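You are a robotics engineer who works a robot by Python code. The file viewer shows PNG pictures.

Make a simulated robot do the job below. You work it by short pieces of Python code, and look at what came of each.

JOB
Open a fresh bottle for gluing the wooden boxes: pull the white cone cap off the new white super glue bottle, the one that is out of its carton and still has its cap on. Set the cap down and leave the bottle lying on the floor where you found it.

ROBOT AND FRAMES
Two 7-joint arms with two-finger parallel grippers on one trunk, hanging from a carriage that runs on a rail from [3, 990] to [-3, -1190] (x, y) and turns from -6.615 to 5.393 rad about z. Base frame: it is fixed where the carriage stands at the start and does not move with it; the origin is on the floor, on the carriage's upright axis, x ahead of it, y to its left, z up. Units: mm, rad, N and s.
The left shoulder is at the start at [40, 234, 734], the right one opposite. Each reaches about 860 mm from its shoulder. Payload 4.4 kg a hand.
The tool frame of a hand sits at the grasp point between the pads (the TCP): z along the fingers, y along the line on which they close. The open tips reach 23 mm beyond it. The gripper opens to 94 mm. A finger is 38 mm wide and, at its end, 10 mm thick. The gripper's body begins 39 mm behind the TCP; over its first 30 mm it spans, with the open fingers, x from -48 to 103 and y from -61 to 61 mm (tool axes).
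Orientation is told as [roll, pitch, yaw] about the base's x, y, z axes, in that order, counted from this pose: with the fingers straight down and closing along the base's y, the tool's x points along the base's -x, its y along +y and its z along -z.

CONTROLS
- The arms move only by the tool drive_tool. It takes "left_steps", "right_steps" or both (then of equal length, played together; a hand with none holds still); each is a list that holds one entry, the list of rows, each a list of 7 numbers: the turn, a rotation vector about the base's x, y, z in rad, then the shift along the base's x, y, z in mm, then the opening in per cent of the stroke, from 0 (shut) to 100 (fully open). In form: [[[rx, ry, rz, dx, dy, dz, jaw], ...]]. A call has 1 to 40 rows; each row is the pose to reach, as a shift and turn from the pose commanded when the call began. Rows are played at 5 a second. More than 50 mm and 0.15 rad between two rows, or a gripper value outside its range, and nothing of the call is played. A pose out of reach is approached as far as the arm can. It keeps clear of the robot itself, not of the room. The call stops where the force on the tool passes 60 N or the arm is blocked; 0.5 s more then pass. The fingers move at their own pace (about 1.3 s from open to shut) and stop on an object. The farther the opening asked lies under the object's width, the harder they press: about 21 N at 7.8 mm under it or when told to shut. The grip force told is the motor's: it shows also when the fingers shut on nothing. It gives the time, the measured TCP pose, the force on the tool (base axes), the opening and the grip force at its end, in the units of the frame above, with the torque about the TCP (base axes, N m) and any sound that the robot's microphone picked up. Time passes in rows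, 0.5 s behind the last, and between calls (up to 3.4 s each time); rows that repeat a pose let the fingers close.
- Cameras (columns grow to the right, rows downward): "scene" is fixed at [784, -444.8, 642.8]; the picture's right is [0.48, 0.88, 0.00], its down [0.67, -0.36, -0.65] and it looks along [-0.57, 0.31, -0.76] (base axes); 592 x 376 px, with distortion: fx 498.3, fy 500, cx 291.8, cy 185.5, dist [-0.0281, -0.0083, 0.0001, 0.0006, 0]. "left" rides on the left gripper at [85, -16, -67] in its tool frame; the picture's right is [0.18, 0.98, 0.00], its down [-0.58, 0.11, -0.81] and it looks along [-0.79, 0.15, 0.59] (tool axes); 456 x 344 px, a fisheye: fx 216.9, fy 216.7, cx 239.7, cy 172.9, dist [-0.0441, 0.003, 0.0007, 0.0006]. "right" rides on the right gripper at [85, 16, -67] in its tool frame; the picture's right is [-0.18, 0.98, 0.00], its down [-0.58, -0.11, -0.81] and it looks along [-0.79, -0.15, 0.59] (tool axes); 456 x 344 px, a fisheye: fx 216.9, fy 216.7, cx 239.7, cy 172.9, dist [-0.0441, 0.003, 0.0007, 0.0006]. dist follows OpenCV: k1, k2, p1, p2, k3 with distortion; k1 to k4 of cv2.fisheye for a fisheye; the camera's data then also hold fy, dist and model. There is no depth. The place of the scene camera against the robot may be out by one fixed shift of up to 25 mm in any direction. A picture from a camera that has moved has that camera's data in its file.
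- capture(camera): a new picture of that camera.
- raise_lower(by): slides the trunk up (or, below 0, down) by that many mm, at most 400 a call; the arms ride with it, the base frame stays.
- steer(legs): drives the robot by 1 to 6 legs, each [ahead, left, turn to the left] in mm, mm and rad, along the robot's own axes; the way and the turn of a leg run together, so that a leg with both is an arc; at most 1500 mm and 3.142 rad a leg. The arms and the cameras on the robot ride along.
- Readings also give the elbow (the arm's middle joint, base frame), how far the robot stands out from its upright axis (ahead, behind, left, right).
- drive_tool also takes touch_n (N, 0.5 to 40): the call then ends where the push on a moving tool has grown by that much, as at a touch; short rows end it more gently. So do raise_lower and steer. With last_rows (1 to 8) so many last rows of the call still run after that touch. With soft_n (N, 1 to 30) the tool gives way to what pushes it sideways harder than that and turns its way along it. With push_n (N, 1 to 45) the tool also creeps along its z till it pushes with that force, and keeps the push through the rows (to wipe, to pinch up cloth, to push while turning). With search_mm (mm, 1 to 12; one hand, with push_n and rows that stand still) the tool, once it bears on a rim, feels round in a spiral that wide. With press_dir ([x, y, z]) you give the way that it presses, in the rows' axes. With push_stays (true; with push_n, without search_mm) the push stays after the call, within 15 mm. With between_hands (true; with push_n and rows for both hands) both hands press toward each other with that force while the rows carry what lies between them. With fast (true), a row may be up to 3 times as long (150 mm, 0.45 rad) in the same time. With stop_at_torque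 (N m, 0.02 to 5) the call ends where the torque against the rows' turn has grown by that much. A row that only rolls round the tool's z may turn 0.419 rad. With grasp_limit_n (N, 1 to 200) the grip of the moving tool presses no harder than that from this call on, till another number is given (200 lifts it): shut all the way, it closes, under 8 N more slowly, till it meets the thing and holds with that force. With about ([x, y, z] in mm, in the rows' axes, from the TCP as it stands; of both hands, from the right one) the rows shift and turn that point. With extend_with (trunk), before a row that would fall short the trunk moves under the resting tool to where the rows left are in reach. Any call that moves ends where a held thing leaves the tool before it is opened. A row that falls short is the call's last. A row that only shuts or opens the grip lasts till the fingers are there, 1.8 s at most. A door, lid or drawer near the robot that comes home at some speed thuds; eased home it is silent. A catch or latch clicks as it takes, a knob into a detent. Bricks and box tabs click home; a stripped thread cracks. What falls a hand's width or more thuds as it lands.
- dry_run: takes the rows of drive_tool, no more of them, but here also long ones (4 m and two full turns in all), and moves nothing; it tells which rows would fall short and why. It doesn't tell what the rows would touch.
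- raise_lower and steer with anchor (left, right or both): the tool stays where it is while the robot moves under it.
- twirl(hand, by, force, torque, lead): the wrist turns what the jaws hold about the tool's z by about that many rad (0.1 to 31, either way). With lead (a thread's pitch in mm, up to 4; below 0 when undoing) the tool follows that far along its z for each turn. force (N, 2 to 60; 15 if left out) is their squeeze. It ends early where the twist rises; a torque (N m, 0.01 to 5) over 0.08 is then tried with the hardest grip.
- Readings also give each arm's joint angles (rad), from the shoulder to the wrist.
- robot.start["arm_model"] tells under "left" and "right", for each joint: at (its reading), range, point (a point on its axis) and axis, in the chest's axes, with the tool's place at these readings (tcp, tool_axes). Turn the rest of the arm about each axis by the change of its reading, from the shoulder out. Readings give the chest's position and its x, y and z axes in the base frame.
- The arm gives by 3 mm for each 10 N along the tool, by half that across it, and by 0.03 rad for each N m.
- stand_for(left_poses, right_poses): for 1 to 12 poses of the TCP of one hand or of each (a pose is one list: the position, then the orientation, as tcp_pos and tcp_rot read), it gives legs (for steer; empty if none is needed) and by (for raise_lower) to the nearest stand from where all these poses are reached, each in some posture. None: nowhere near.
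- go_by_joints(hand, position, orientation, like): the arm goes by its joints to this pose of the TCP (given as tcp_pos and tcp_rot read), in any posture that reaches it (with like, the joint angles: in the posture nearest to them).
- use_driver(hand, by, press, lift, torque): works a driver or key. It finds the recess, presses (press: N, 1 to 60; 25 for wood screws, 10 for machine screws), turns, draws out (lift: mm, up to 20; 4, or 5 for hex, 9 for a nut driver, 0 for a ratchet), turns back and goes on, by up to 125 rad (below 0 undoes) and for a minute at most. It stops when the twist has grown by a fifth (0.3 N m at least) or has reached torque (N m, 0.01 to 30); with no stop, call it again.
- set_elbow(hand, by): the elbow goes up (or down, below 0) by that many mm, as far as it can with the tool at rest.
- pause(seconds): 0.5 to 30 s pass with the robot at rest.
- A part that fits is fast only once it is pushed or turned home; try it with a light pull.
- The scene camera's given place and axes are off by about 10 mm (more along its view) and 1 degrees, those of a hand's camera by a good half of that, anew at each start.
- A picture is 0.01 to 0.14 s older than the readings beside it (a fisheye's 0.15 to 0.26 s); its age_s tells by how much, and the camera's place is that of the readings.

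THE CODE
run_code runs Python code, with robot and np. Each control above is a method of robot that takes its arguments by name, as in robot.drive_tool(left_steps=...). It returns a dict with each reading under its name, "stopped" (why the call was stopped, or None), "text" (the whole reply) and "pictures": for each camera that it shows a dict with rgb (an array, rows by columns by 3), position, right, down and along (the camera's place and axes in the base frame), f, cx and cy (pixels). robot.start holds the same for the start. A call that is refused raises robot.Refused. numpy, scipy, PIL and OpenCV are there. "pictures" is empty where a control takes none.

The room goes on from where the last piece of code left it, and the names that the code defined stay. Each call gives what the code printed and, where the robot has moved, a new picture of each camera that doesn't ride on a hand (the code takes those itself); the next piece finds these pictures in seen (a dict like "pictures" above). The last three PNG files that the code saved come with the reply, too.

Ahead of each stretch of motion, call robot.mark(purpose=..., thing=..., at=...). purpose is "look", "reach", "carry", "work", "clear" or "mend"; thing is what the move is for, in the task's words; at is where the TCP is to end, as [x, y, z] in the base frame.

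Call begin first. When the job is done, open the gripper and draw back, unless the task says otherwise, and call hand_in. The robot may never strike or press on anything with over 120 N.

Request:
begin()

```text
The code runs in /workdir/runs/start0.
time_s: 0.0
left_tcp_pos: [448.2, -30.8, 300.4]
left_tcp_rot: [0.0, 0.001, -0.001]
left_wrist_force: [-0.3, 0.1, -0.4]
left_torque: [0.0, 0.02, 0.01]
left_finger_gap: 94.0
left_grasp_force: 0.0
left_joint angles: [0.372, -0.124, -0.649, 1.494, 0.133, -1.861, 0.688]
left_elbow: [196.6, 169.4, 399.8]
right_tcp_pos: [365.7, -435.3, 252.1]
right_tcp_rot: [0.001, 0.001, 0.0]
right_wrist_force: [-1.0, -0.1, -0.5]
right_torque: [0.0, -0.02, 0.01]
right_finger_gap: 94.0
right_grasp_force: 0.0
right_joint angles: [-0.075, 0.817, -0.22, 1.744, 0.771, -1.459, 0.278]
right_elbow: [50.3, -502.3, 468.5]
trunk travel left (down, up): [-31.0, 739.0]
robot x, y, heading: [3.9, 1.6, 0.0]
stands out: [502.0, 94.0, 298.0, 583.0]
chest position: [0.7, -0.2, 733.9]
chest axes: [[1.0, 0.0, 0.0], [0.0, 1.0, 0.0], [0.0, 0.0, 1.0]]
at 0 s; pictures: scene
```

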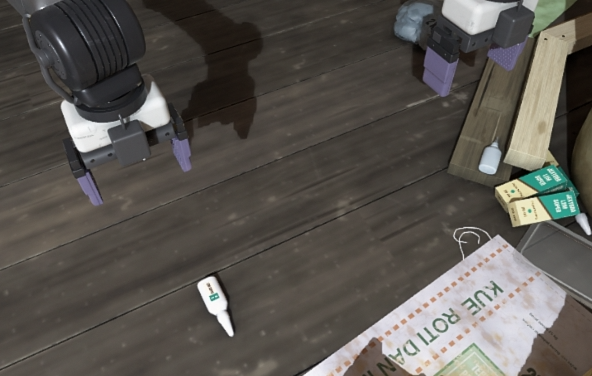

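```python
from PIL import Image
import cv2
print(robot.start.keys())
P={}
for c in ['scene','left','right']:
    r=robot.capture(camera=c)
    p=r['pictures'][c]; P[c]=p
    print(c,{k:v for k,v in p.items() if k!='rgb'})
    Image.fromarray(p['rgb']).resize((p['rgb'].shape[1]*2,p['rgb'].shape[0]*2),Image.LANCZOS).save(f'{c}.png')
print(robot.start['arm_model'])
```

```text
dict_keys(['stopped', 'text', 'time_s', 'left_tcp_pos', 'left_tcp_rot', 'left_wrist_force', 'left_torque', 'left_finger_gap', 'left_grasp_force', 'left_joint angles', 'left_elbow', 'right_tcp_pos', 'right_tcp_rot', 'right_wrist_force', 'right_torque', 'right_finger_gap', 'right_grasp_force', 'right_joint angles', 'right_elbow', 'trunk travel left (down, up)', 'robot x, y, heading', 'stands out', 'chest position', 'chest axes', 'pictures', 'arm_model'])
scene {'position': array([ 784. , -444.8,  642.8]), 'right': array([0.4753, 0.8798, 0.    ]), 'down': array([ 0.6714, -0.3627, -0.6463]), 'along': array([-0.5686,  0.3072, -0.7631]), 'f': 498.3, 'cx': 291.8, 'cy': 185.5, 'fy': 500.0, 'dist': array([-0.0281, -0.0083,  0.0001,  0.0006,  0.    ]), 'model': 'radial', 'age_s': 0.081}
left {'position': array([363.2, -47.5, 366.5]), 'right': array([-1.842e-01,  9.829e-01,  5.000e-04]), 'down': array([0.5821, 0.1087, 0.8058]), 'along': array([ 0.792 ,  0.1486, -0.5922]), 'f': 216.9, 'cx': 239.7, 'cy': 172.9, 'fy': 216.7, 'dist': array([-0.0441,  0.003 ,  0.0007,  0.0006]), 'model': 'fisheye', 'age_s': 0.175}
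right {'position': array([ 280.3, -421.3,  317.6]), 'right': array([ 0.1846,  0.9828, -0.0011]), 'down': array([ 0.582 , -0.1084,  0.8059]), 'along': array([ 0.792 , -0.1494, -0.592 ]), 'f': 216.9, 'cx': 239.7, 'cy': 172.9, 'fy': 216.7, 'dist': array([-0.0441,  0.003 ,  0.0007,  0.0006]), 'model': 'fisheye', 'age_s': 0.168}
{'left': {'at': [0.37106, -0.12409, -0.64961, 1.49348, 0.13334, -1.86087, 0.68731], 'range': [[-1.15192, 2.96706], [-0.40143, 2.56563], [-2.56563, 2.56563], [0.03491, 2.51327], [-2.86234, 2.86234], [-2.00713, 2.00713], [-3.00197, 3.00197]], 'point': [[40.0, 161.4, 0.0], [40.0, 234.3, 0.0], [80.4, 220.4, -103.9], [197.1, 169.2, -335.1], [283.7, 103.5, -335.0], [447.7, -31.1, -271.7], [447.7, -31.1, -326.7]], 'axis': [[0.0, -1.0, 0.0], [0.932, 0.0, 0.3625], [-0.3598, 0.1237, 0.9248], [-0.5994, -0.7902, -0.1275], [-0.7407, 0.608, -0.286], [-0.6345, -0.773, 0.0], [0.0, -0.0001, 1.0]], 'slides': [False, False, False, False, False, False, False], 'tcp': [447.7, -31.0, -433.7], 'tool_axes': [[-1.0, 0.0001, 0.0], [0.0001, 1.0, 0.0001], [0.0, 0.0001, -1.0]]}, 'right': {'at': [-0.07505, 0.81769, -0.21991, 1.74376, 0.77144, -1.45962, 0.27751], 'range': [[-1.15192, 2.96706], [-0.40143, 2.56563], [-2.56563, 2.56563], [0.03491, 2.51327], [-2.86234, 2.86234], [-2.00713, 2.00713], [-3.00197, 3.00197]], 'point': [[40.0, -161.4, 0.0], [40.0, -234.4, 0.0], [34.2, -316.3, -76.6], [50.8, -502.9, -262.6], [154.0, -496.2, -296.5], [365.5, -435.8, -321.1], [365.5, -435.9, -376.1]], 'axis': [[0.0, -1.0, 0.0], [-0.9972, 0.0, 0.075], [-0.0513, -0.7295, -0.682], [0.271, -0.6675, 0.6936], [0.9557, 0.2726, -0.1111], [0.2744, -0.9616, 0.001], [0.0002, -0.001, -1.0]], 'slides': [False, False, False, False, False, False, False], 'tcp': [365.5, -436.0, -483.1], 'tool_axes': [[-1.0, -0.0005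, -0.0002], [-0.0005, 1.0, -0.001], [0.0002, -0.001, -1.0]]}}
at 0 s; pictures: scene.png, left.png, right.png
```

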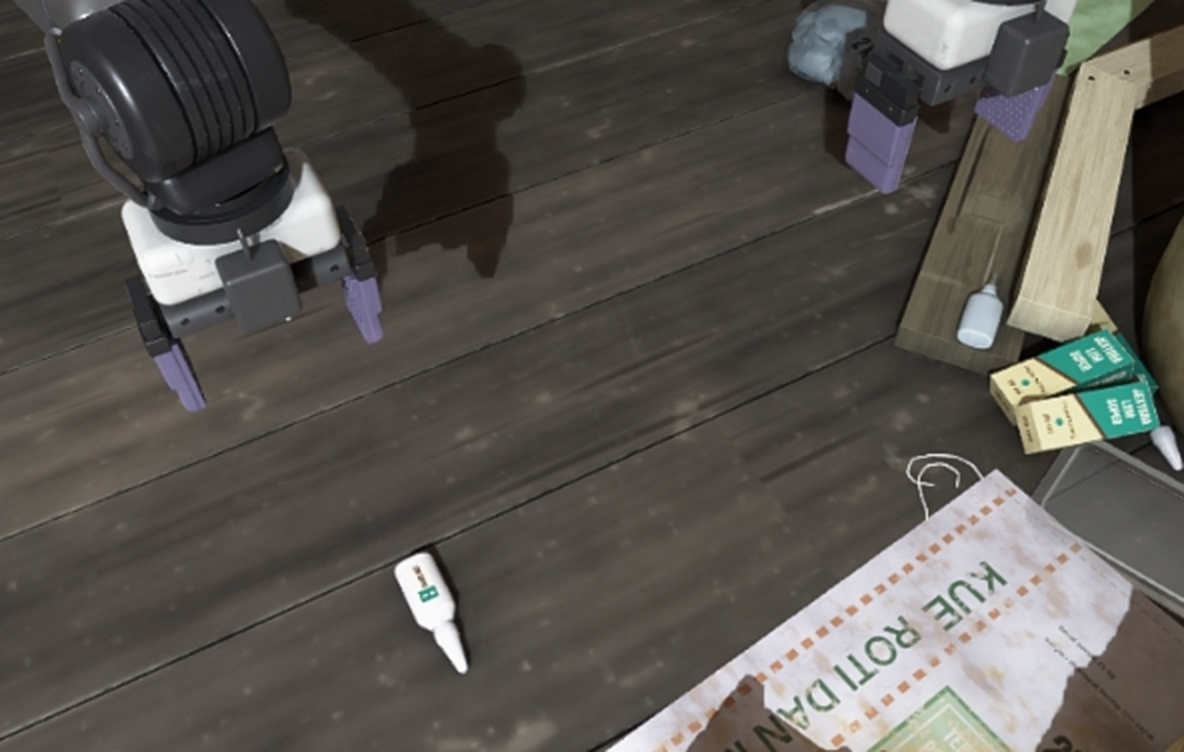

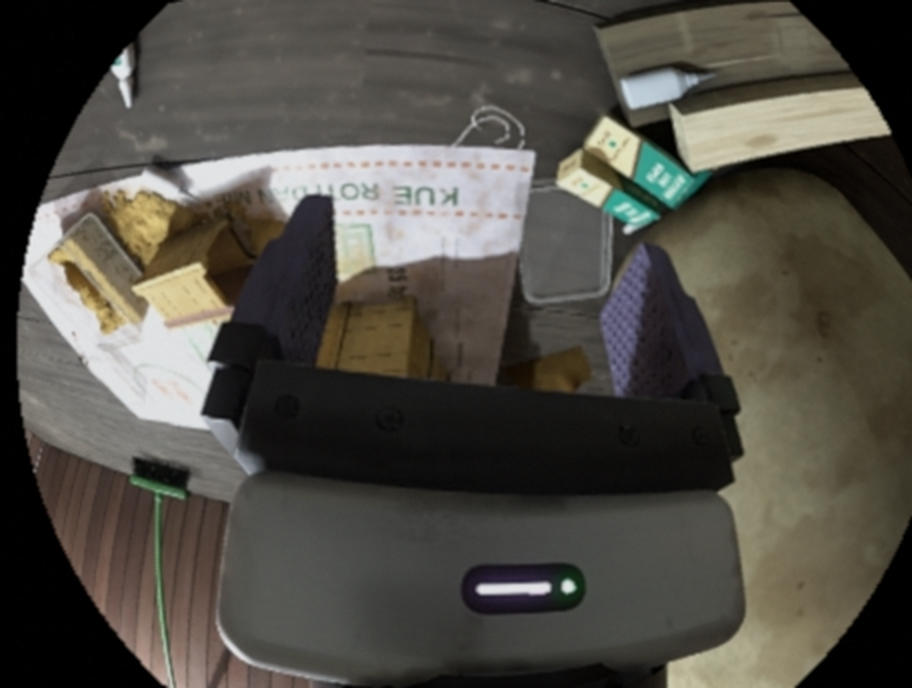

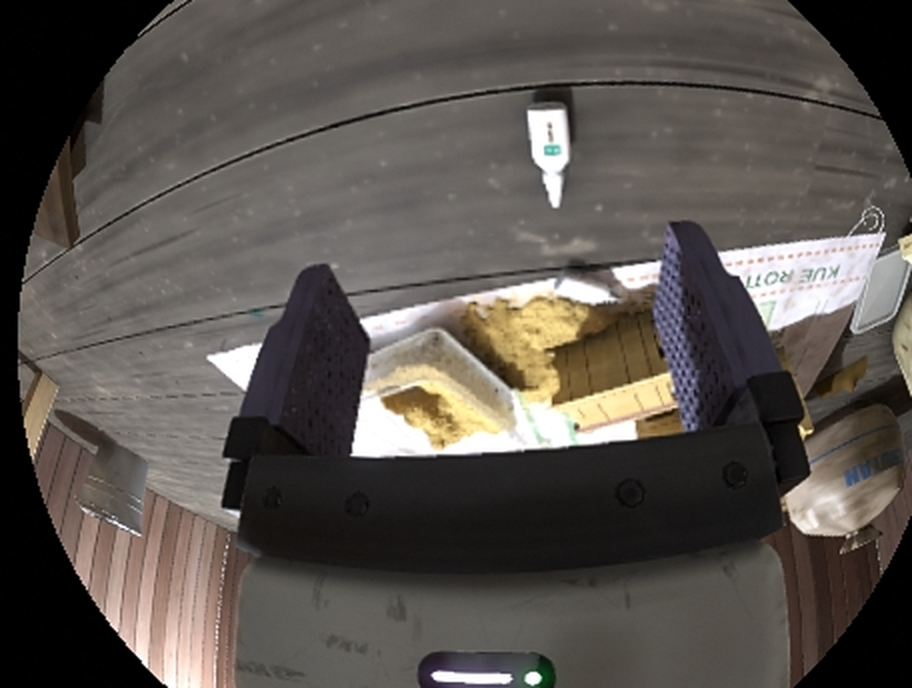

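```python
def ray(p,u,v):
    K=np.array([[p['f'],0,p['cx']],[0,p['fy'],p['cy']],[0,0,1.]])
    pt=np.array([[[u,v]]],float)
    if p['model']=='fisheye': n=cv2.fisheye.undistortPoints(pt,K,np.array(p['dist'],float))[0,0]
    else: n=cv2.undistortPoints(pt,K,np.array(p['dist'],float))[0,0]
    d=n[0]*p['right']+n[1]*p['down']+p['along']
    return np.array(p['position'],float),d/np.linalg.norm(d)
def onz(p,u,v,z=0):
    o,d=ray(p,u,v); return o+d*(z-o[2])/d[2]
def proj(p,X):
    X=np.atleast_2d(np.array(X,float))-p['position']
    C=np.stack([X@p['right'],X@p['down'],X@p['along']],1)
    K=np.array([[p['f'],0,p['cx']],[0,p['fy'],p['cy']],[0,0,1.]])
    if p['model']=='fisheye': return cv2.fisheye.projectPoints(C[None],np.zeros(3),np.zeros(3),K,np.array(p['dist'],float))[0][0]
    return cv2.projectPoints(C,np.zeros(3),np.zeros(3),K,np.array(p['dist'],float))[0][:,0]
def tri(rs):
    A=np.zeros((3,3));b=np.zeros(3)
    for o,d in rs:
        M=np.eye(3)-np.outer(d,d);A+=M;b+=M@o
    X=np.linalg.solve(A,b)
    return X,[np.linalg.norm(np.cross(X-o,d)) for o,d in rs]
def crop(p,box,s,name):
    im=Image.fromarray(p['rgb']).crop(box); im=im.resize((im.width*s,im.height*s),Image.BICUBIC); im.save(name)
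crop(P['scene'],(175,260,255,350),10,'a.png')
crop(P['right'],(240,35,310,115),10,'b.png')
crop(P['left'],(35,10,95,70),10,'c.png')
```

```text
at 0 s; pictures: a.png, b.png, c.png
```

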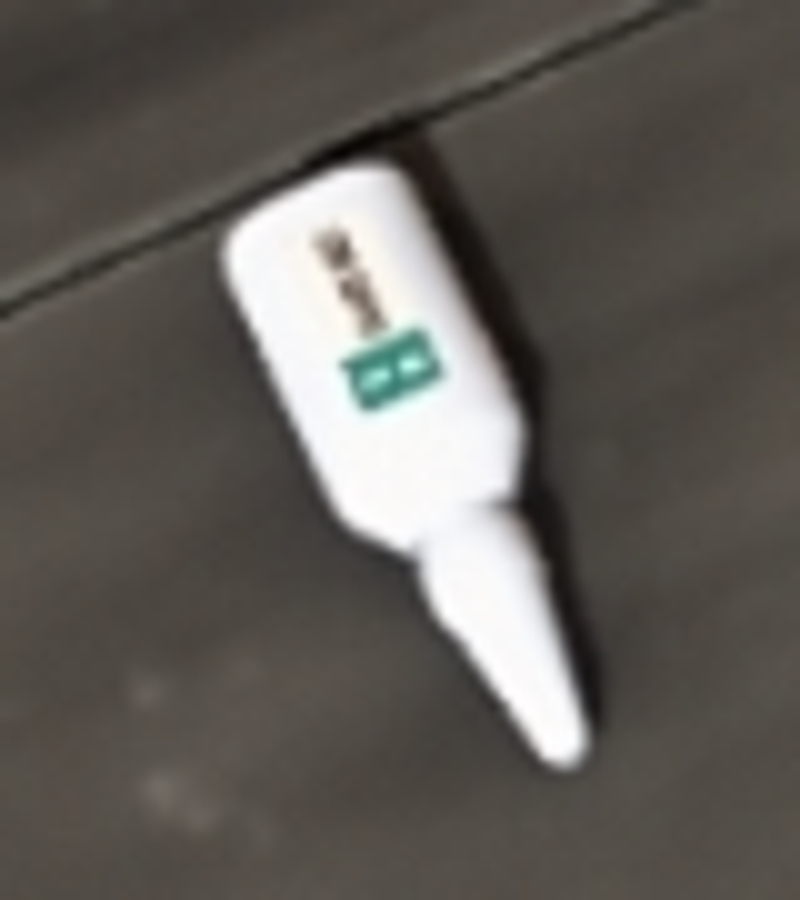

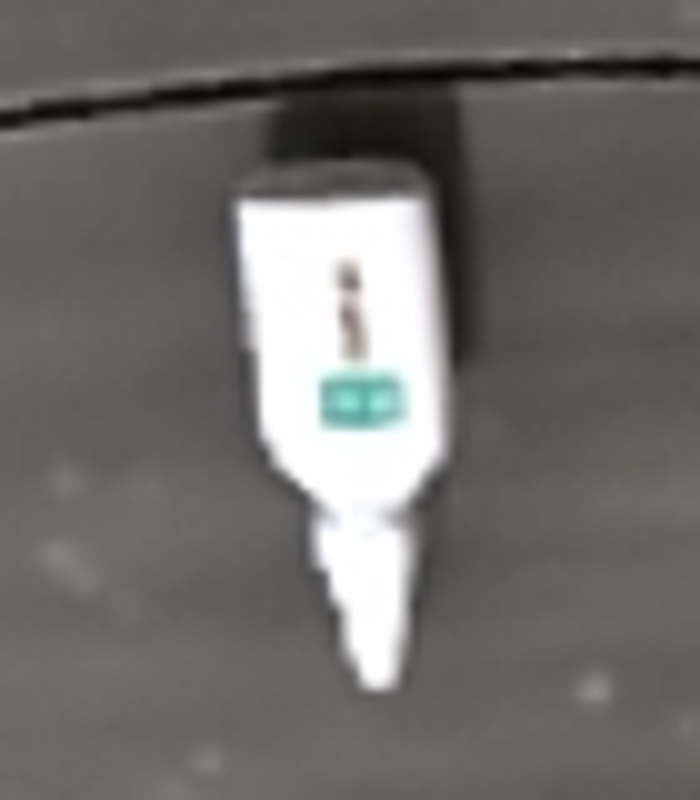

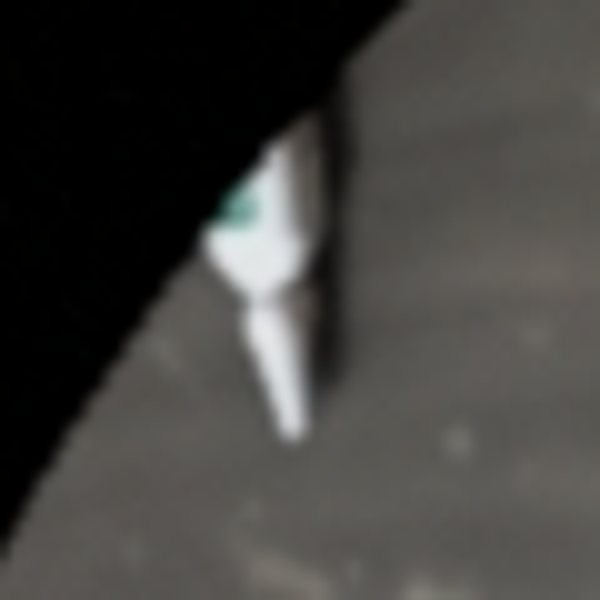

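```python
def cp(box,s,x,y): return (box[0]+x/s-0.5, box[1]+y/s-0.5)
S=lambda x,y: cp((175,260),10,x,y); R_=lambda x,y: cp((240,35),10,x,y); L_=lambda x,y: cp((35,10),10,x,y)
pts={'tip':(S(567,762),R_(380,688),L_(295,440)),'capbase':(S(465,525),R_(362,518),L_(275,303)),'logo':(S(392,371),R_(362,401),L_(233,207)),'bottom':(S(300,190),R_(335,195),None)}
for k,(a,b,c) in pts.items():
    rs=[ray(P['scene'],*a),ray(P['right'],*b)]+([ray(P['left'],*c)] if c else [])
    print(k,'all',np.round(tri(rs)[0],1),np.round(tri(rs)[1],1),'SR',np.round(tri(rs[:2])[0],1), 'RL', np.round(tri(rs[1:])[0],1) if c else None)
    print('   z=10', np.round(onz(P['scene'],*a,10),1),np.round(onz(P['right'],*b,10),1), np.round(onz(P['left'],*c,10),1) if c else None)
for n,a,b in [('body',S(270,370),S(462,290)),('cap',S(422,575),S(530,520)),('tip',S(537,752),S(588,730))]:
    print(n,np.linalg.norm(onz(P['scene'],*a,10)-onz(P['scene'],*b,10)))
for n,a,b in [('body',R_(247,320),R_(443,310)),('cap',R_(313,540),R_(414,535)),('tip',R_(355,675),R_(402,672))]:
    print(n,np.linalg.norm(onz(P['right'],*a,10)-onz(P['right'],*b,10)))
```

```text
tip all [ 502.1 -391.2    9.1] [6.4 6.4 3.2] SR [ 504.1 -391.1   10.5] RL [ 503.2 -396.2    5.9]
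   z=10 [ 503.7 -385.    10. ] [ 504.  -397.2   10. ] [ 498.4 -389.6   10. ]
capbase all [ 466.5 -390.1   10. ] [6.6 7.5 2. ] SR [ 467.3 -390.7   12.5] RL [ 469.3 -396.3    3.5]
   z=10 [ 465.9 -383.5   10. ] [ 468.4 -397.4   10. ] [ 464.8 -388.1   10. ]
logo all [ 441.4 -390.1   16. ] [6.4 5.9 2.7] SR [ 443.1 -389.9   16.1] RL [ 441.6 -395.    13.1]
   z=10 [ 439.5 -383.3   10. ] [ 446.  -395.3   10. ] [ 440.  -396.4   10. ]
bottom all [ 408.2 -390.    12.2] [5.9 5.9] SR [ 408.2 -390.    12.2] RL None
   z=10 [ 406.6 -383.8   10. ] [ 408.8 -395.7   10. ] None
body 28.75793699870449
cap 16.271794964668057
tip 7.264016699453766
body 30.432642539914006
cap 16.804076893947425
tip 8.211369215470278
at 0 s; pictures: none, as the robot has not moved
```

```python
from scipy.spatial.transform import Rotation as Rot, Slerp
R0=np.diag([-1.,1,-1])
def Rof(rpy): return Rot.from_euler('xyz',rpy)
def toolR(rpy): return Rof(rpy).as_matrix()@R0
cmd={h:[np.array(robot.start[h+'_tcp_pos'],float),Rof(robot.start[h+'_tcp_rot']),100.] for h in ['left','right']}
def row(h,pos,R,jaw):
    return [*map(float,(R*cmd[h][1].inv()).as_rotvec()),*map(float,np.array(pos)-cmd[h][0]),float(jaw)]
I=Rot.identity()
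th=np.radians(45)
Rr=Rot.from_rotvec([th,0,0])*Rot.from_rotvec([0,0,np.pi/2]); Rl=Rot.from_rotvec([-(np.pi/2-th),0,0])
print((Rr.as_matrix()@R0).T.round(2),(Rl.as_matrix()@R0).T.round(2))
print(robot.dry_run(right_steps=[[row('right',[429,-395,90],I,60),row('right',[429,-395,25],I,60),row('right',[429,-395,90],I,60),row('right',[400,-130,240],Rr,60)]])['text'])
print(robot.dry_run(left_steps=[[row('left',[400,-40,310],Rl,50),row('left',[400,-78,270],Rl,50),row('left',[400,-40,310],Rl,50),row('left',[320,-80,90],I,50),row('left',[320,-80,23],I,50)]])['text'])
for n,uv in {'plank corner':(449,172),'plank edge':(480,75),'blue':(410,35),'string':(455,232),'paper':(497,236),'paper2':(305,374)}.items(): print(n,onz(P['scene'],*uv,0).round())
print(proj(P['scene'],[[320,-80,0],[350,-80,0]]))
```

```text
[[-0.   -0.71 -0.71]
 [-1.    0.    0.  ]
 [ 0.    0.71 -0.71]] [[-1.    0.    0.  ]
 [ 0.    0.71 -0.71]
 [ 0.   -0.71 -0.71]]
every row is in reach
every row is in reach
plank corner [408.  68.   0.]
plank edge [226. 304.   0.]
blue [ 39. 264.   0.]
string [511.  -6.   0.]
paper [548.  47.   0.]
paper2 [ 591. -322.    0.]
[[349.53788912 169.11540709]
 [359.05619881 180.64080354]]
at 0 s; pictures: scene
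```

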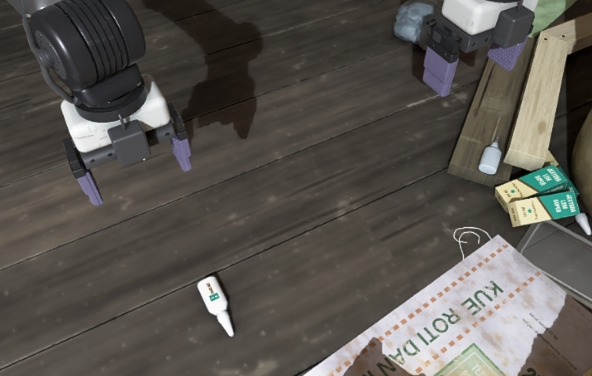

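```python
def ease(n):
    t=np.arange(1,n+1)/n; return 0.5-0.5*np.cos(np.pi*t)
def seg(a,b,n,via=None):
    sl=Slerp([0,1],Rot.concatenate([a[1],b[1]])); out=[]
    for s in np.clip(ease(n),0,1):
        if via is None: p=np.array(a[0])*(1-s)+np.array(b[0])*s
        else: p=np.array(a[0])*(1-s)**2+2*s*(1-s)*np.array(via)+np.array(b[0])*s*s
        out.append([p,sl(s),a[2]*(1-s)+b[2]*s])
    return out
def play(left=None,right=None,**kw):
    args={}
    if left: args['left_steps']=[[row('left',*w) for w in left]]
    if right: args['right_steps']=[[row('right',*w) for w in right]]
    r=robot.drive_tool(**args,**kw)
    for h,w in (('left',left),('right',right)):
        if w:
            if r['stopped']: cmd[h]=[np.array(r[h+'_tcp_pos'],float),Rof(r[h+'_tcp_rot']),w[-1][2]]
            else: cmd[h]=[np.array(w[-1][0],float),w[-1][1],w[-1][2]]
    print(r['text']); return r
def snap(c,name=None,s=2):
    p=robot.capture(camera=c)['pictures'][c]
    Image.fromarray(p['rgb']).resize((p['rgb'].shape[1]*s,p['rgb'].shape[0]*s),Image.BICUBIC).save(name or c+'.png'); return p
robot.mark(purpose='reach',thing='new white super glue bottle',at=[429,-395,26])
r=play(right=seg(cmd['right'],[np.array([429,-395,80.]),I,60],9,via=[425,-398,190]))
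pr1=snap('right',s=3)
```

```text
time_s: 2.2
left_tcp_pos: [448.4, -30.7, 300.4]
left_tcp_rot: [0.0, 0.001, -0.001]
left_wrist_force: [0.7, -0.2, -0.3]
left_torque: [0.0, 0.02, 0.01]
left_finger_gap: 94.0
left_grasp_force: 0.0
left_joint angles: [0.372, -0.124, -0.649, 1.494, 0.133, -1.861, 0.688]
left_elbow: [196.6, 169.4, 399.8]
right_tcp_pos: [430.0, -394.7, 80.7]
right_tcp_rot: [-0.001, -0.001, 0.0]
right_wrist_force: [-0.1, 0.3, 0.3]
right_torque: [0.01, 0.02, -0.04]
right_finger_gap: 57.8
right_grasp_force: 0.0
right_joint angles: [0.246, 0.473, -0.429, 0.981, 0.595, -1.103, 0.061]
right_elbow: [150.8, -395.0, 412.2]
right joints allow a turn about the tool's z of: [4.014, -3.316]
trunk travel left (down, up): [-31.0, 739.0]
robot x, y, heading: [3.9, 1.6, 0.0]
stands out: [502.0, 94.0, 298.0, 470.0]
chest position: [0.8, -0.1, 733.9]
chest axes: [[1.0, 0.0, 0.0001], [0.0, 1.0, 0.0], [-0.0001, 0.0, 1.0]]
at 2 s; pictures: scene, right.png
```

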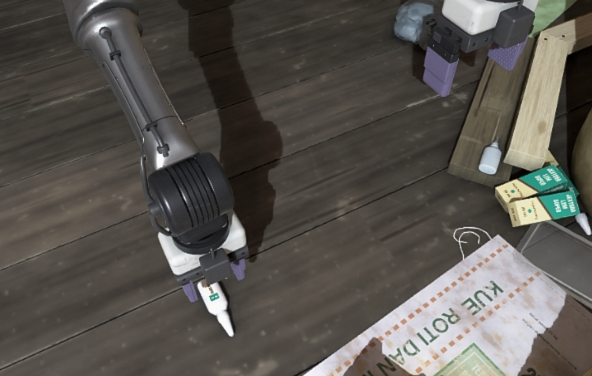

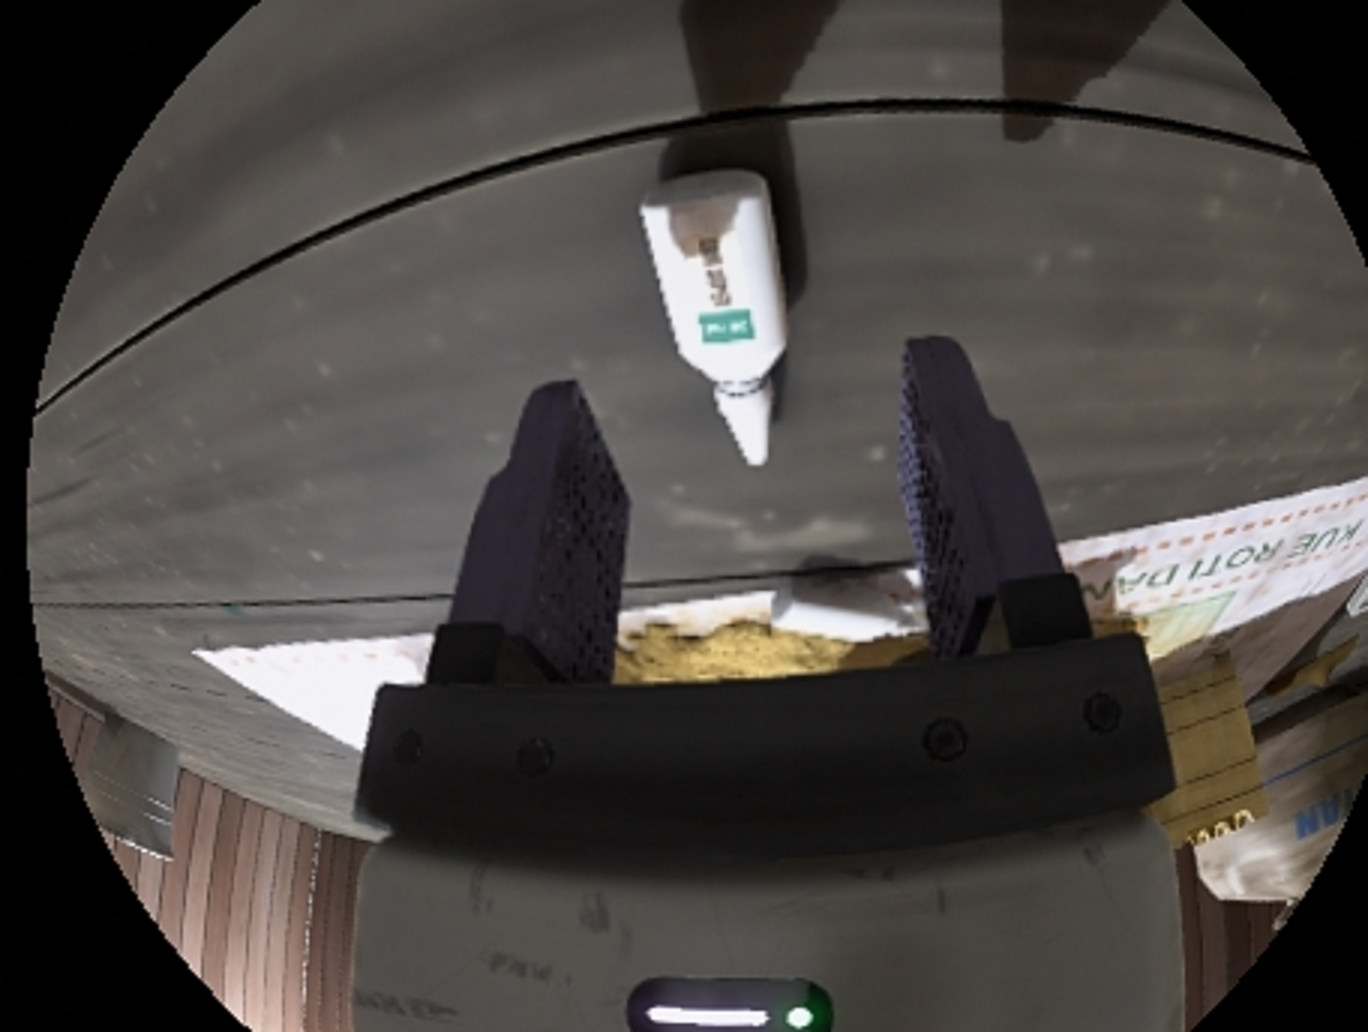

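```python
Q=lambda x,y: cp((0,0),3,x,y)
for n,uv,z,old in [('tip',Q(757,462),9,R_(380,688)),('capbase',Q(743,392),14,R_(362,518)),('logo',Q(726,326),18,R_(362,401)),('bot top',Q(703,203),18,R_(335,200)),('bot low',Q(706,172),0,R_(337,160))]:
    print(n,onz(pr1,*uv,z).round(1),tri([ray(pr1,*uv),ray(P['right'],*old)]))
for uv in [Q(641,207),Q(769,185),Q(679,350),Q(787,340),Q(715,398),Q(772,393)]: print(onz(pr1,*uv,9).round(1))
T=np.array(r['right_tcp_pos']); Rt=toolR(r['right_tcp_rot'])
for n,uv in [('Lnear',Q(577,381)),('Lfar',Q(630,497)),('Rnear',Q(906,340)),('Rfar',Q(897,470))]:
    print(n,(onz(pr1,*uv,T[2]-23)-T).round(1))
crop(pr1,(200,45,290,165),8,'a.png')
```

```text
tip [ 502.1 -398.2    9. ] (array([ 505.80005854, -397.7626674 ,    6.5150999 ]), [np.float64(0.9855358985517434), np.float64(0.9855358985516387)])
capbase [ 466.6 -397.1   14. ] (array([ 466.24842581, -397.3623778 ,   14.02970197]), [np.float64(0.40777541583648763), np.float64(0.4077754158365652)])
logo [ 440.3 -397.    18. ] (array([ 440.80757219, -396.53964231,   18.34108754]), [np.float64(0.7902881535164026), np.float64(0.7902881535163889)])
bot top [ 405.8 -395.7   18. ] (array([ 407.85933606, -396.13256858,   13.83667879]), [np.float64(0.1460684972573172), np.float64(0.14606849725734097)])
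bot low [ 405.7 -395.4    0. ] (array([ 403.11680063, -394.57505437,    7.84428931]), [np.float64(0.5317374922926625), np.float64(0.5317374922927456)])
[ 408.  -410.9    9. ]
[ 407.8 -381.2    9. ]
[ 452.6 -412.1    9. ]
[ 454.3 -383.     9. ]
[ 472.1 -406.     9. ]
[ 473.  -389.6    9. ]
Lnear [-12.1 -26.3 -23. ]
Lfar [ 23.3 -26.5 -23. ]
Rnear [-11.3  33.7 -23. ]
Rfar [ 24.5  32.4 -23. ]
at 2 s; pictures: a.png
```

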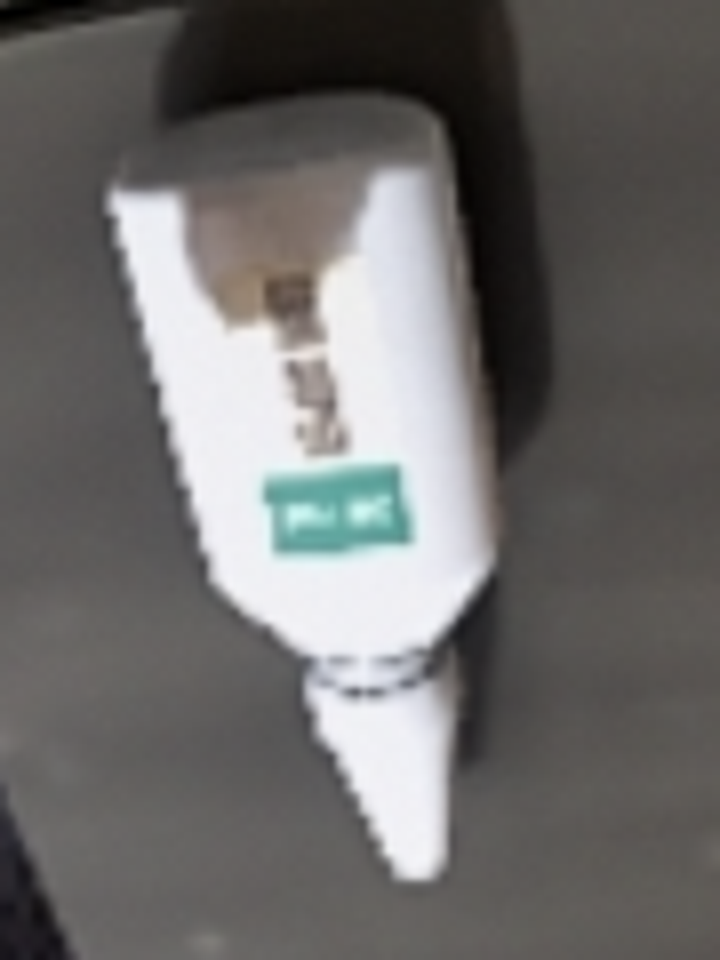

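```python
Rg=Rot.from_rotvec([0,0,-0.02]); G=np.array([426.5,-399.5,24.5])
robot.mark(purpose='reach',thing='new white super glue bottle',at=G.tolist())
w=seg(cmd['right'],[G,Rg,50],6,via=[426.5,-399.5,60])
r=play(right=w)
if not r['stopped'] and abs(r['right_wrist_force'][2])<4:
    r=play(right=[[G,Rg,0]],grasp_limit_n=17)
rg=r
pr2=snap('right',s=3)
```

```text
time_s: 3.8
left_tcp_pos: [448.0, -30.8, 300.3]
left_tcp_rot: [0.0, 0.001, -0.001]
left_wrist_force: [0.3, 0.4, -0.6]
left_torque: [0.01, -0.02, 0.04]
left_finger_gap: 94.0
left_grasp_force: 0.1
left_joint angles: [0.372, -0.124, -0.649, 1.494, 0.133, -1.861, 0.688]
left_elbow: [196.6, 169.4, 399.8]
right_tcp_pos: [426.8, -399.2, 24.0]
right_tcp_rot: [-0.002, -0.005, -0.017]
right_wrist_force: [0.3, 0.7, -0.4]
right_torque: [0.01, 0.02, 0.01]
right_finger_gap: 47.7
right_grasp_force: 0.0
right_joint angles: [0.375, 0.356, -0.431, 0.55, 0.621, -0.873, -0.105]
right_elbow: [195.6, -353.0, 412.3]
right joints allow a turn about the tool's z of: [3.316, -2.967]
trunk travel left (down, up): [-31.0, 739.0]
robot x, y, heading: [3.9, 1.6, 0.0]
stands out: [502.0, 94.0, 298.0, 448.0]
chest position: [0.6, -0.2, 733.9]
chest axes: [[1.0, 0.0, -0.0001], [0.0, 1.0, 0.0], [0.0001, 0.0, 1.0]]
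time_s: 5.1
left_tcp_pos: [448.2, -30.8, 300.3]
left_tcp_rot: [0.0, 0.001, -0.001]
left_wrist_force: [-0.1, -0.3, 0.7]
left_mean force: [-0.06, 0.1, -0.04]
left_torque: [0.01, 0.01, 0.0]
left_finger_gap: 94.0
left_grasp_force: 0.1
left_joint angles: [0.372, -0.124, -0.649, 1.494, 0.133, -1.861, 0.688]
left_elbow: [196.6, 169.4, 399.8]
right_tcp_pos: [425.6, -399.9, 23.1]
right_tcp_rot: [-0.002, -0.005, -0.017]
right_wrist_force: [-0.7, -0.3, -0.5]
right_mean force: [0.1, 0.11, -0.02]
right_torque: [-0.01, 0.01, -0.01]
right_finger_gap: 27.6
right_grasp_force: 15.2
right_joint angles: [0.37, 0.36, -0.431, 0.557, 0.621, -0.873, -0.103]
right_elbow: [195.9, -355.6, 413.8]
right joints allow a turn about the tool's z of: [3.316, -2.967]
trunk travel left (down, up): [-31.0, 739.0]
robot x, y, heading: [3.9, 1.6, 0.0]
stands out: [502.0, 94.0, 298.0, 448.0]
chest position: [0.7, -0.1, 733.9]
chest axes: [[1.0, 0.0, 0.0], [0.0, 1.0, 0.0], [0.0, 0.0, 1.0]]
at 5 s; pictures: scene, right.png
```

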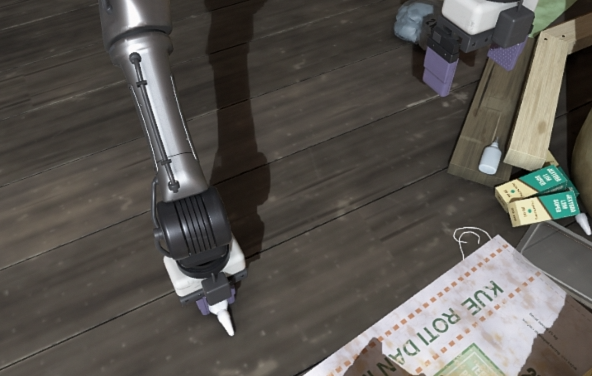

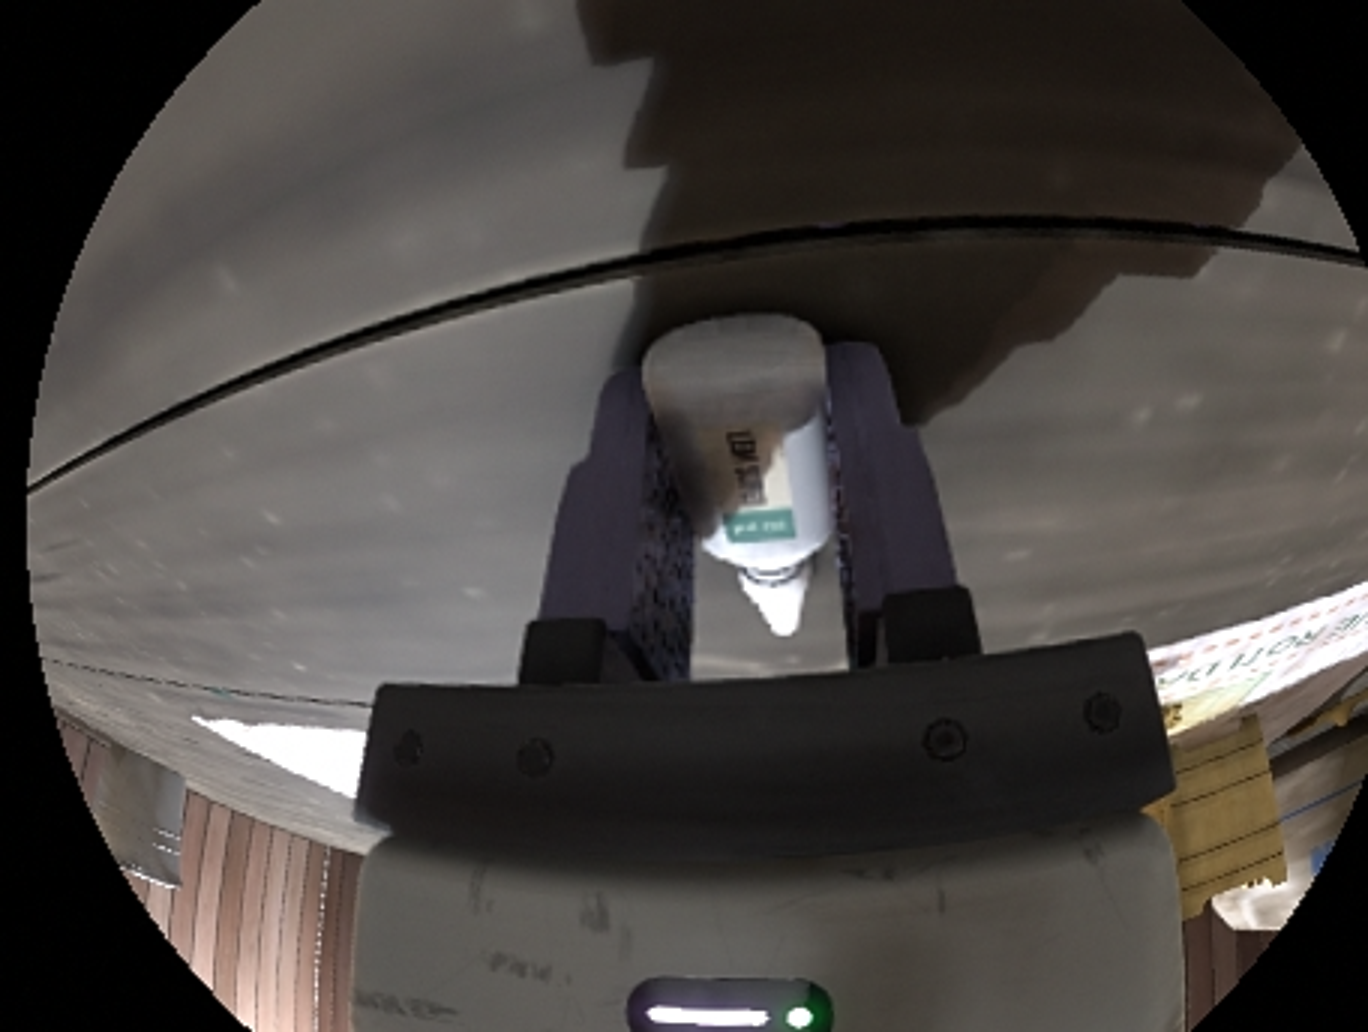

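```python
M=np.array([400,-150,220.]); Tr=Rr.as_matrix()@R0; a=-Tr[:,0]; zr=Tr[:,2]
B=M+39*a+14.6*zr
Lpre=B+72*a
wr=seg(cmd['right'],[M,Rr,0],20,via=[424,-390,190])
wl=seg(cmd['left'],[Lpre,Rl,40],20)
d=robot.dry_run(left_steps=[[row('left',*w) for w in wl]],right_steps=[[row('right',*w) for w in wr]])['text']; print(d)
if 'every row' in d:
    robot.mark(purpose='carry',thing='new white super glue bottle',at=M.tolist())
    r=play(left=wl,right=wr)
    pl3=snap('left',s=3); pr3=snap('right',s=3)
```

```text
every row is in reach
time_s: 9.5
left_tcp_pos: [399.7, -61.8, 286.6]
left_tcp_rot: [-0.782, -0.001, 0.0]
left_wrist_force: [0.1, 0.1, -0.4]
left_torque: [0.0, 0.03, -0.01]
left_finger_gap: 38.8
left_grasp_force: 0.1
left_joint angles: [0.082, -0.119, -0.396, 1.653, 0.637, -1.45, 0.421]
left_elbow: [99.7, 178.6, 366.6]
right_tcp_pos: [400.0, -150.8, 219.4]
right_tcp_rot: [0.001, -0.791, 1.571]
right_wrist_force: [0.4, -0.1, -0.4]
right_torque: [0.0, -0.03, 0.01]
right_finger_gap: 27.6
right_grasp_force: 15.6
right_joint angles: [0.15, 0.529, -0.595, 1.574, 1.295, -1.103, -1.306]
right_elbow: [116.0, -411.2, 411.0]
left joints allow a turn about the tool's z of: [6.283, -0.175]
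right joints allow a turn about the tool's z of: [4.712, -1.745]
trunk travel left (down, up): [-31.0, 739.0]
robot x, y, heading: [3.9, 1.6, 0.0]
stands out: [450.0, 94.0, 298.0, 491.0]
chest position: [0.7, -0.2, 733.9]
chest axes: [[1.0, 0.0, 0.0], [0.0, 1.0, 0.0], [0.0, 0.0, 1.0]]
at 10 s; pictures: scene, left.png, right.png
```

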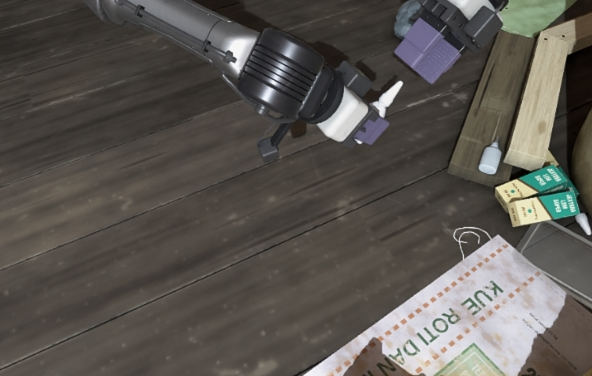

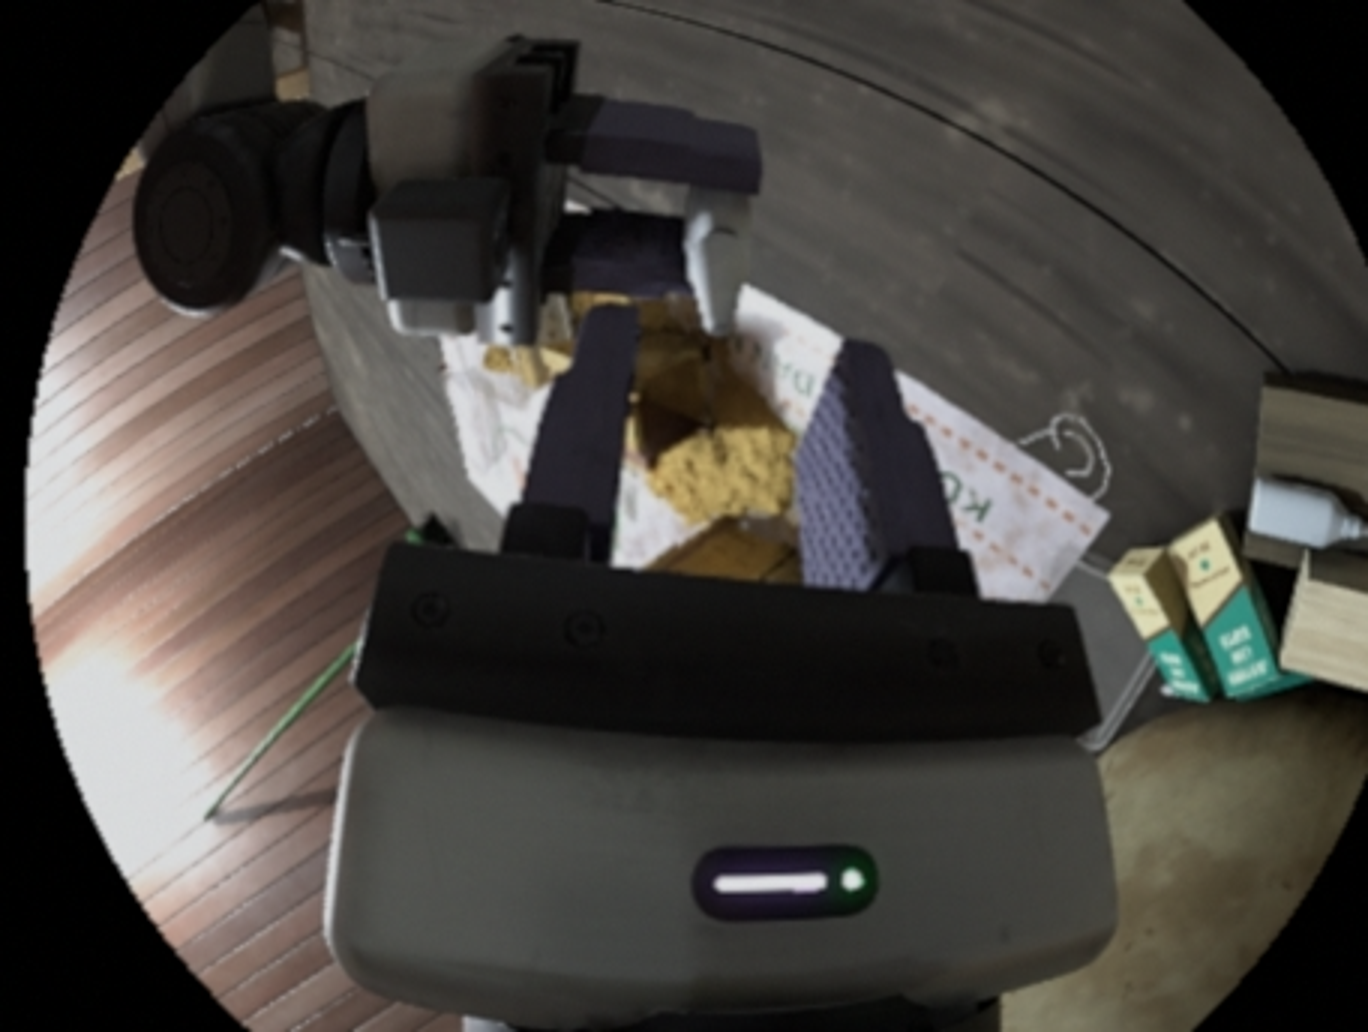

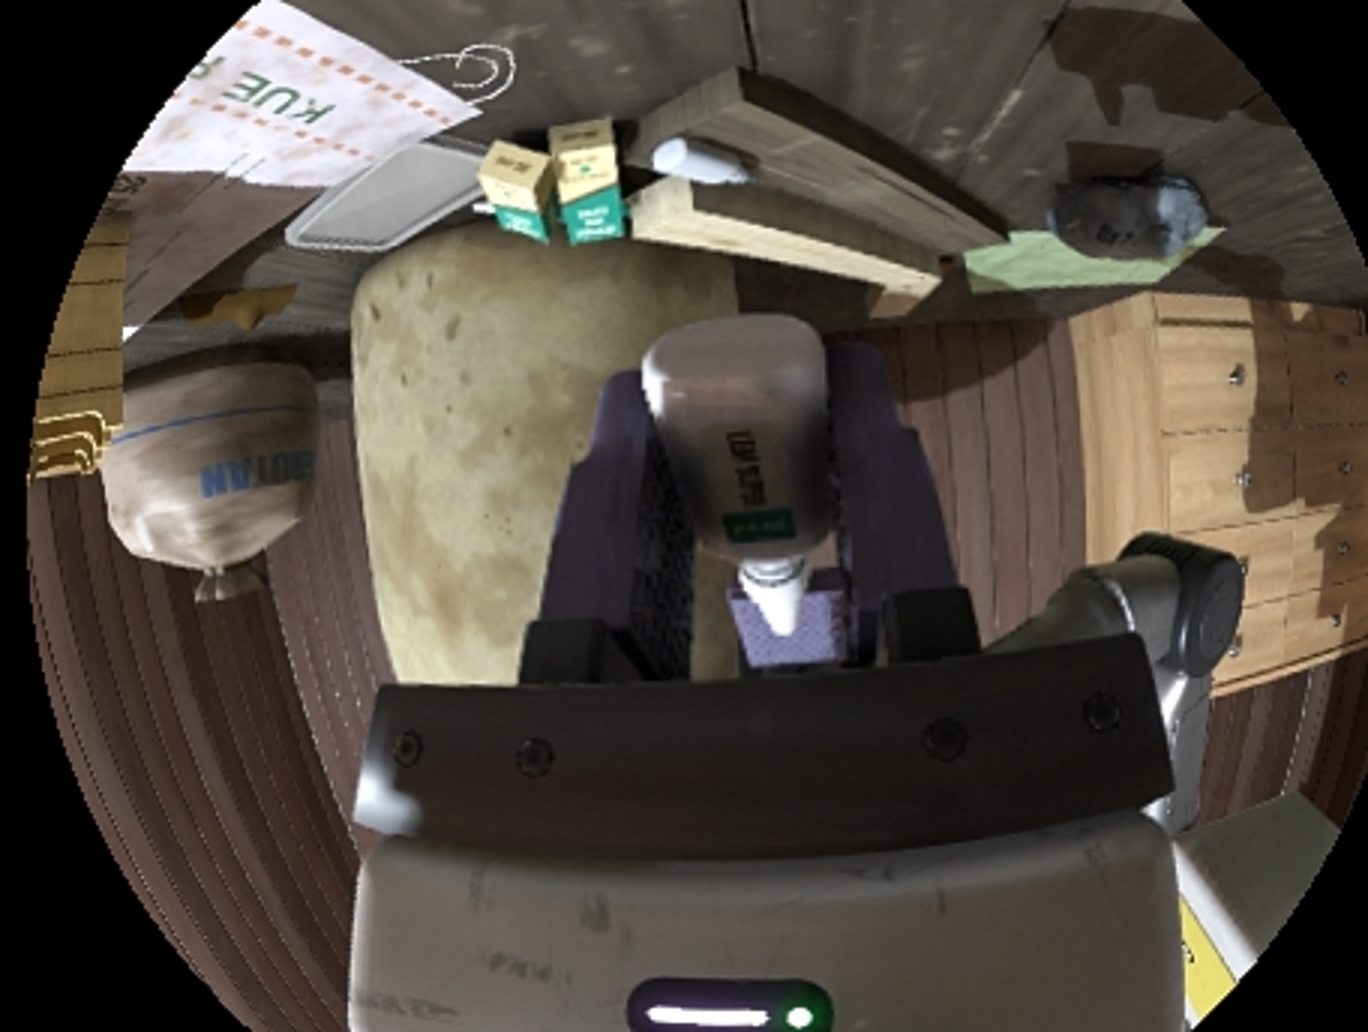

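```python
def avg(c,n=6):
    ps=[robot.capture(camera=c)['pictures'][c] for _ in range(n)]
    p=dict(ps[-1]); p['rgb']=np.mean([q['rgb'] for q in ps],0).astype(np.uint8); return p
def gam(p,g=0.6):
    q=dict(p); q['rgb']=(255*(p['rgb']/255.)**g).astype(np.uint8); return q
pl3=avg('left'); ps3=avg('scene'); r3=r
crop(gam(pl3),(180,25,310,175),7,'a.png')
crop(ps3,(345,15,475,155),8,'b.png')
```

```text
at 10 s; pictures: a.png, b.png
```

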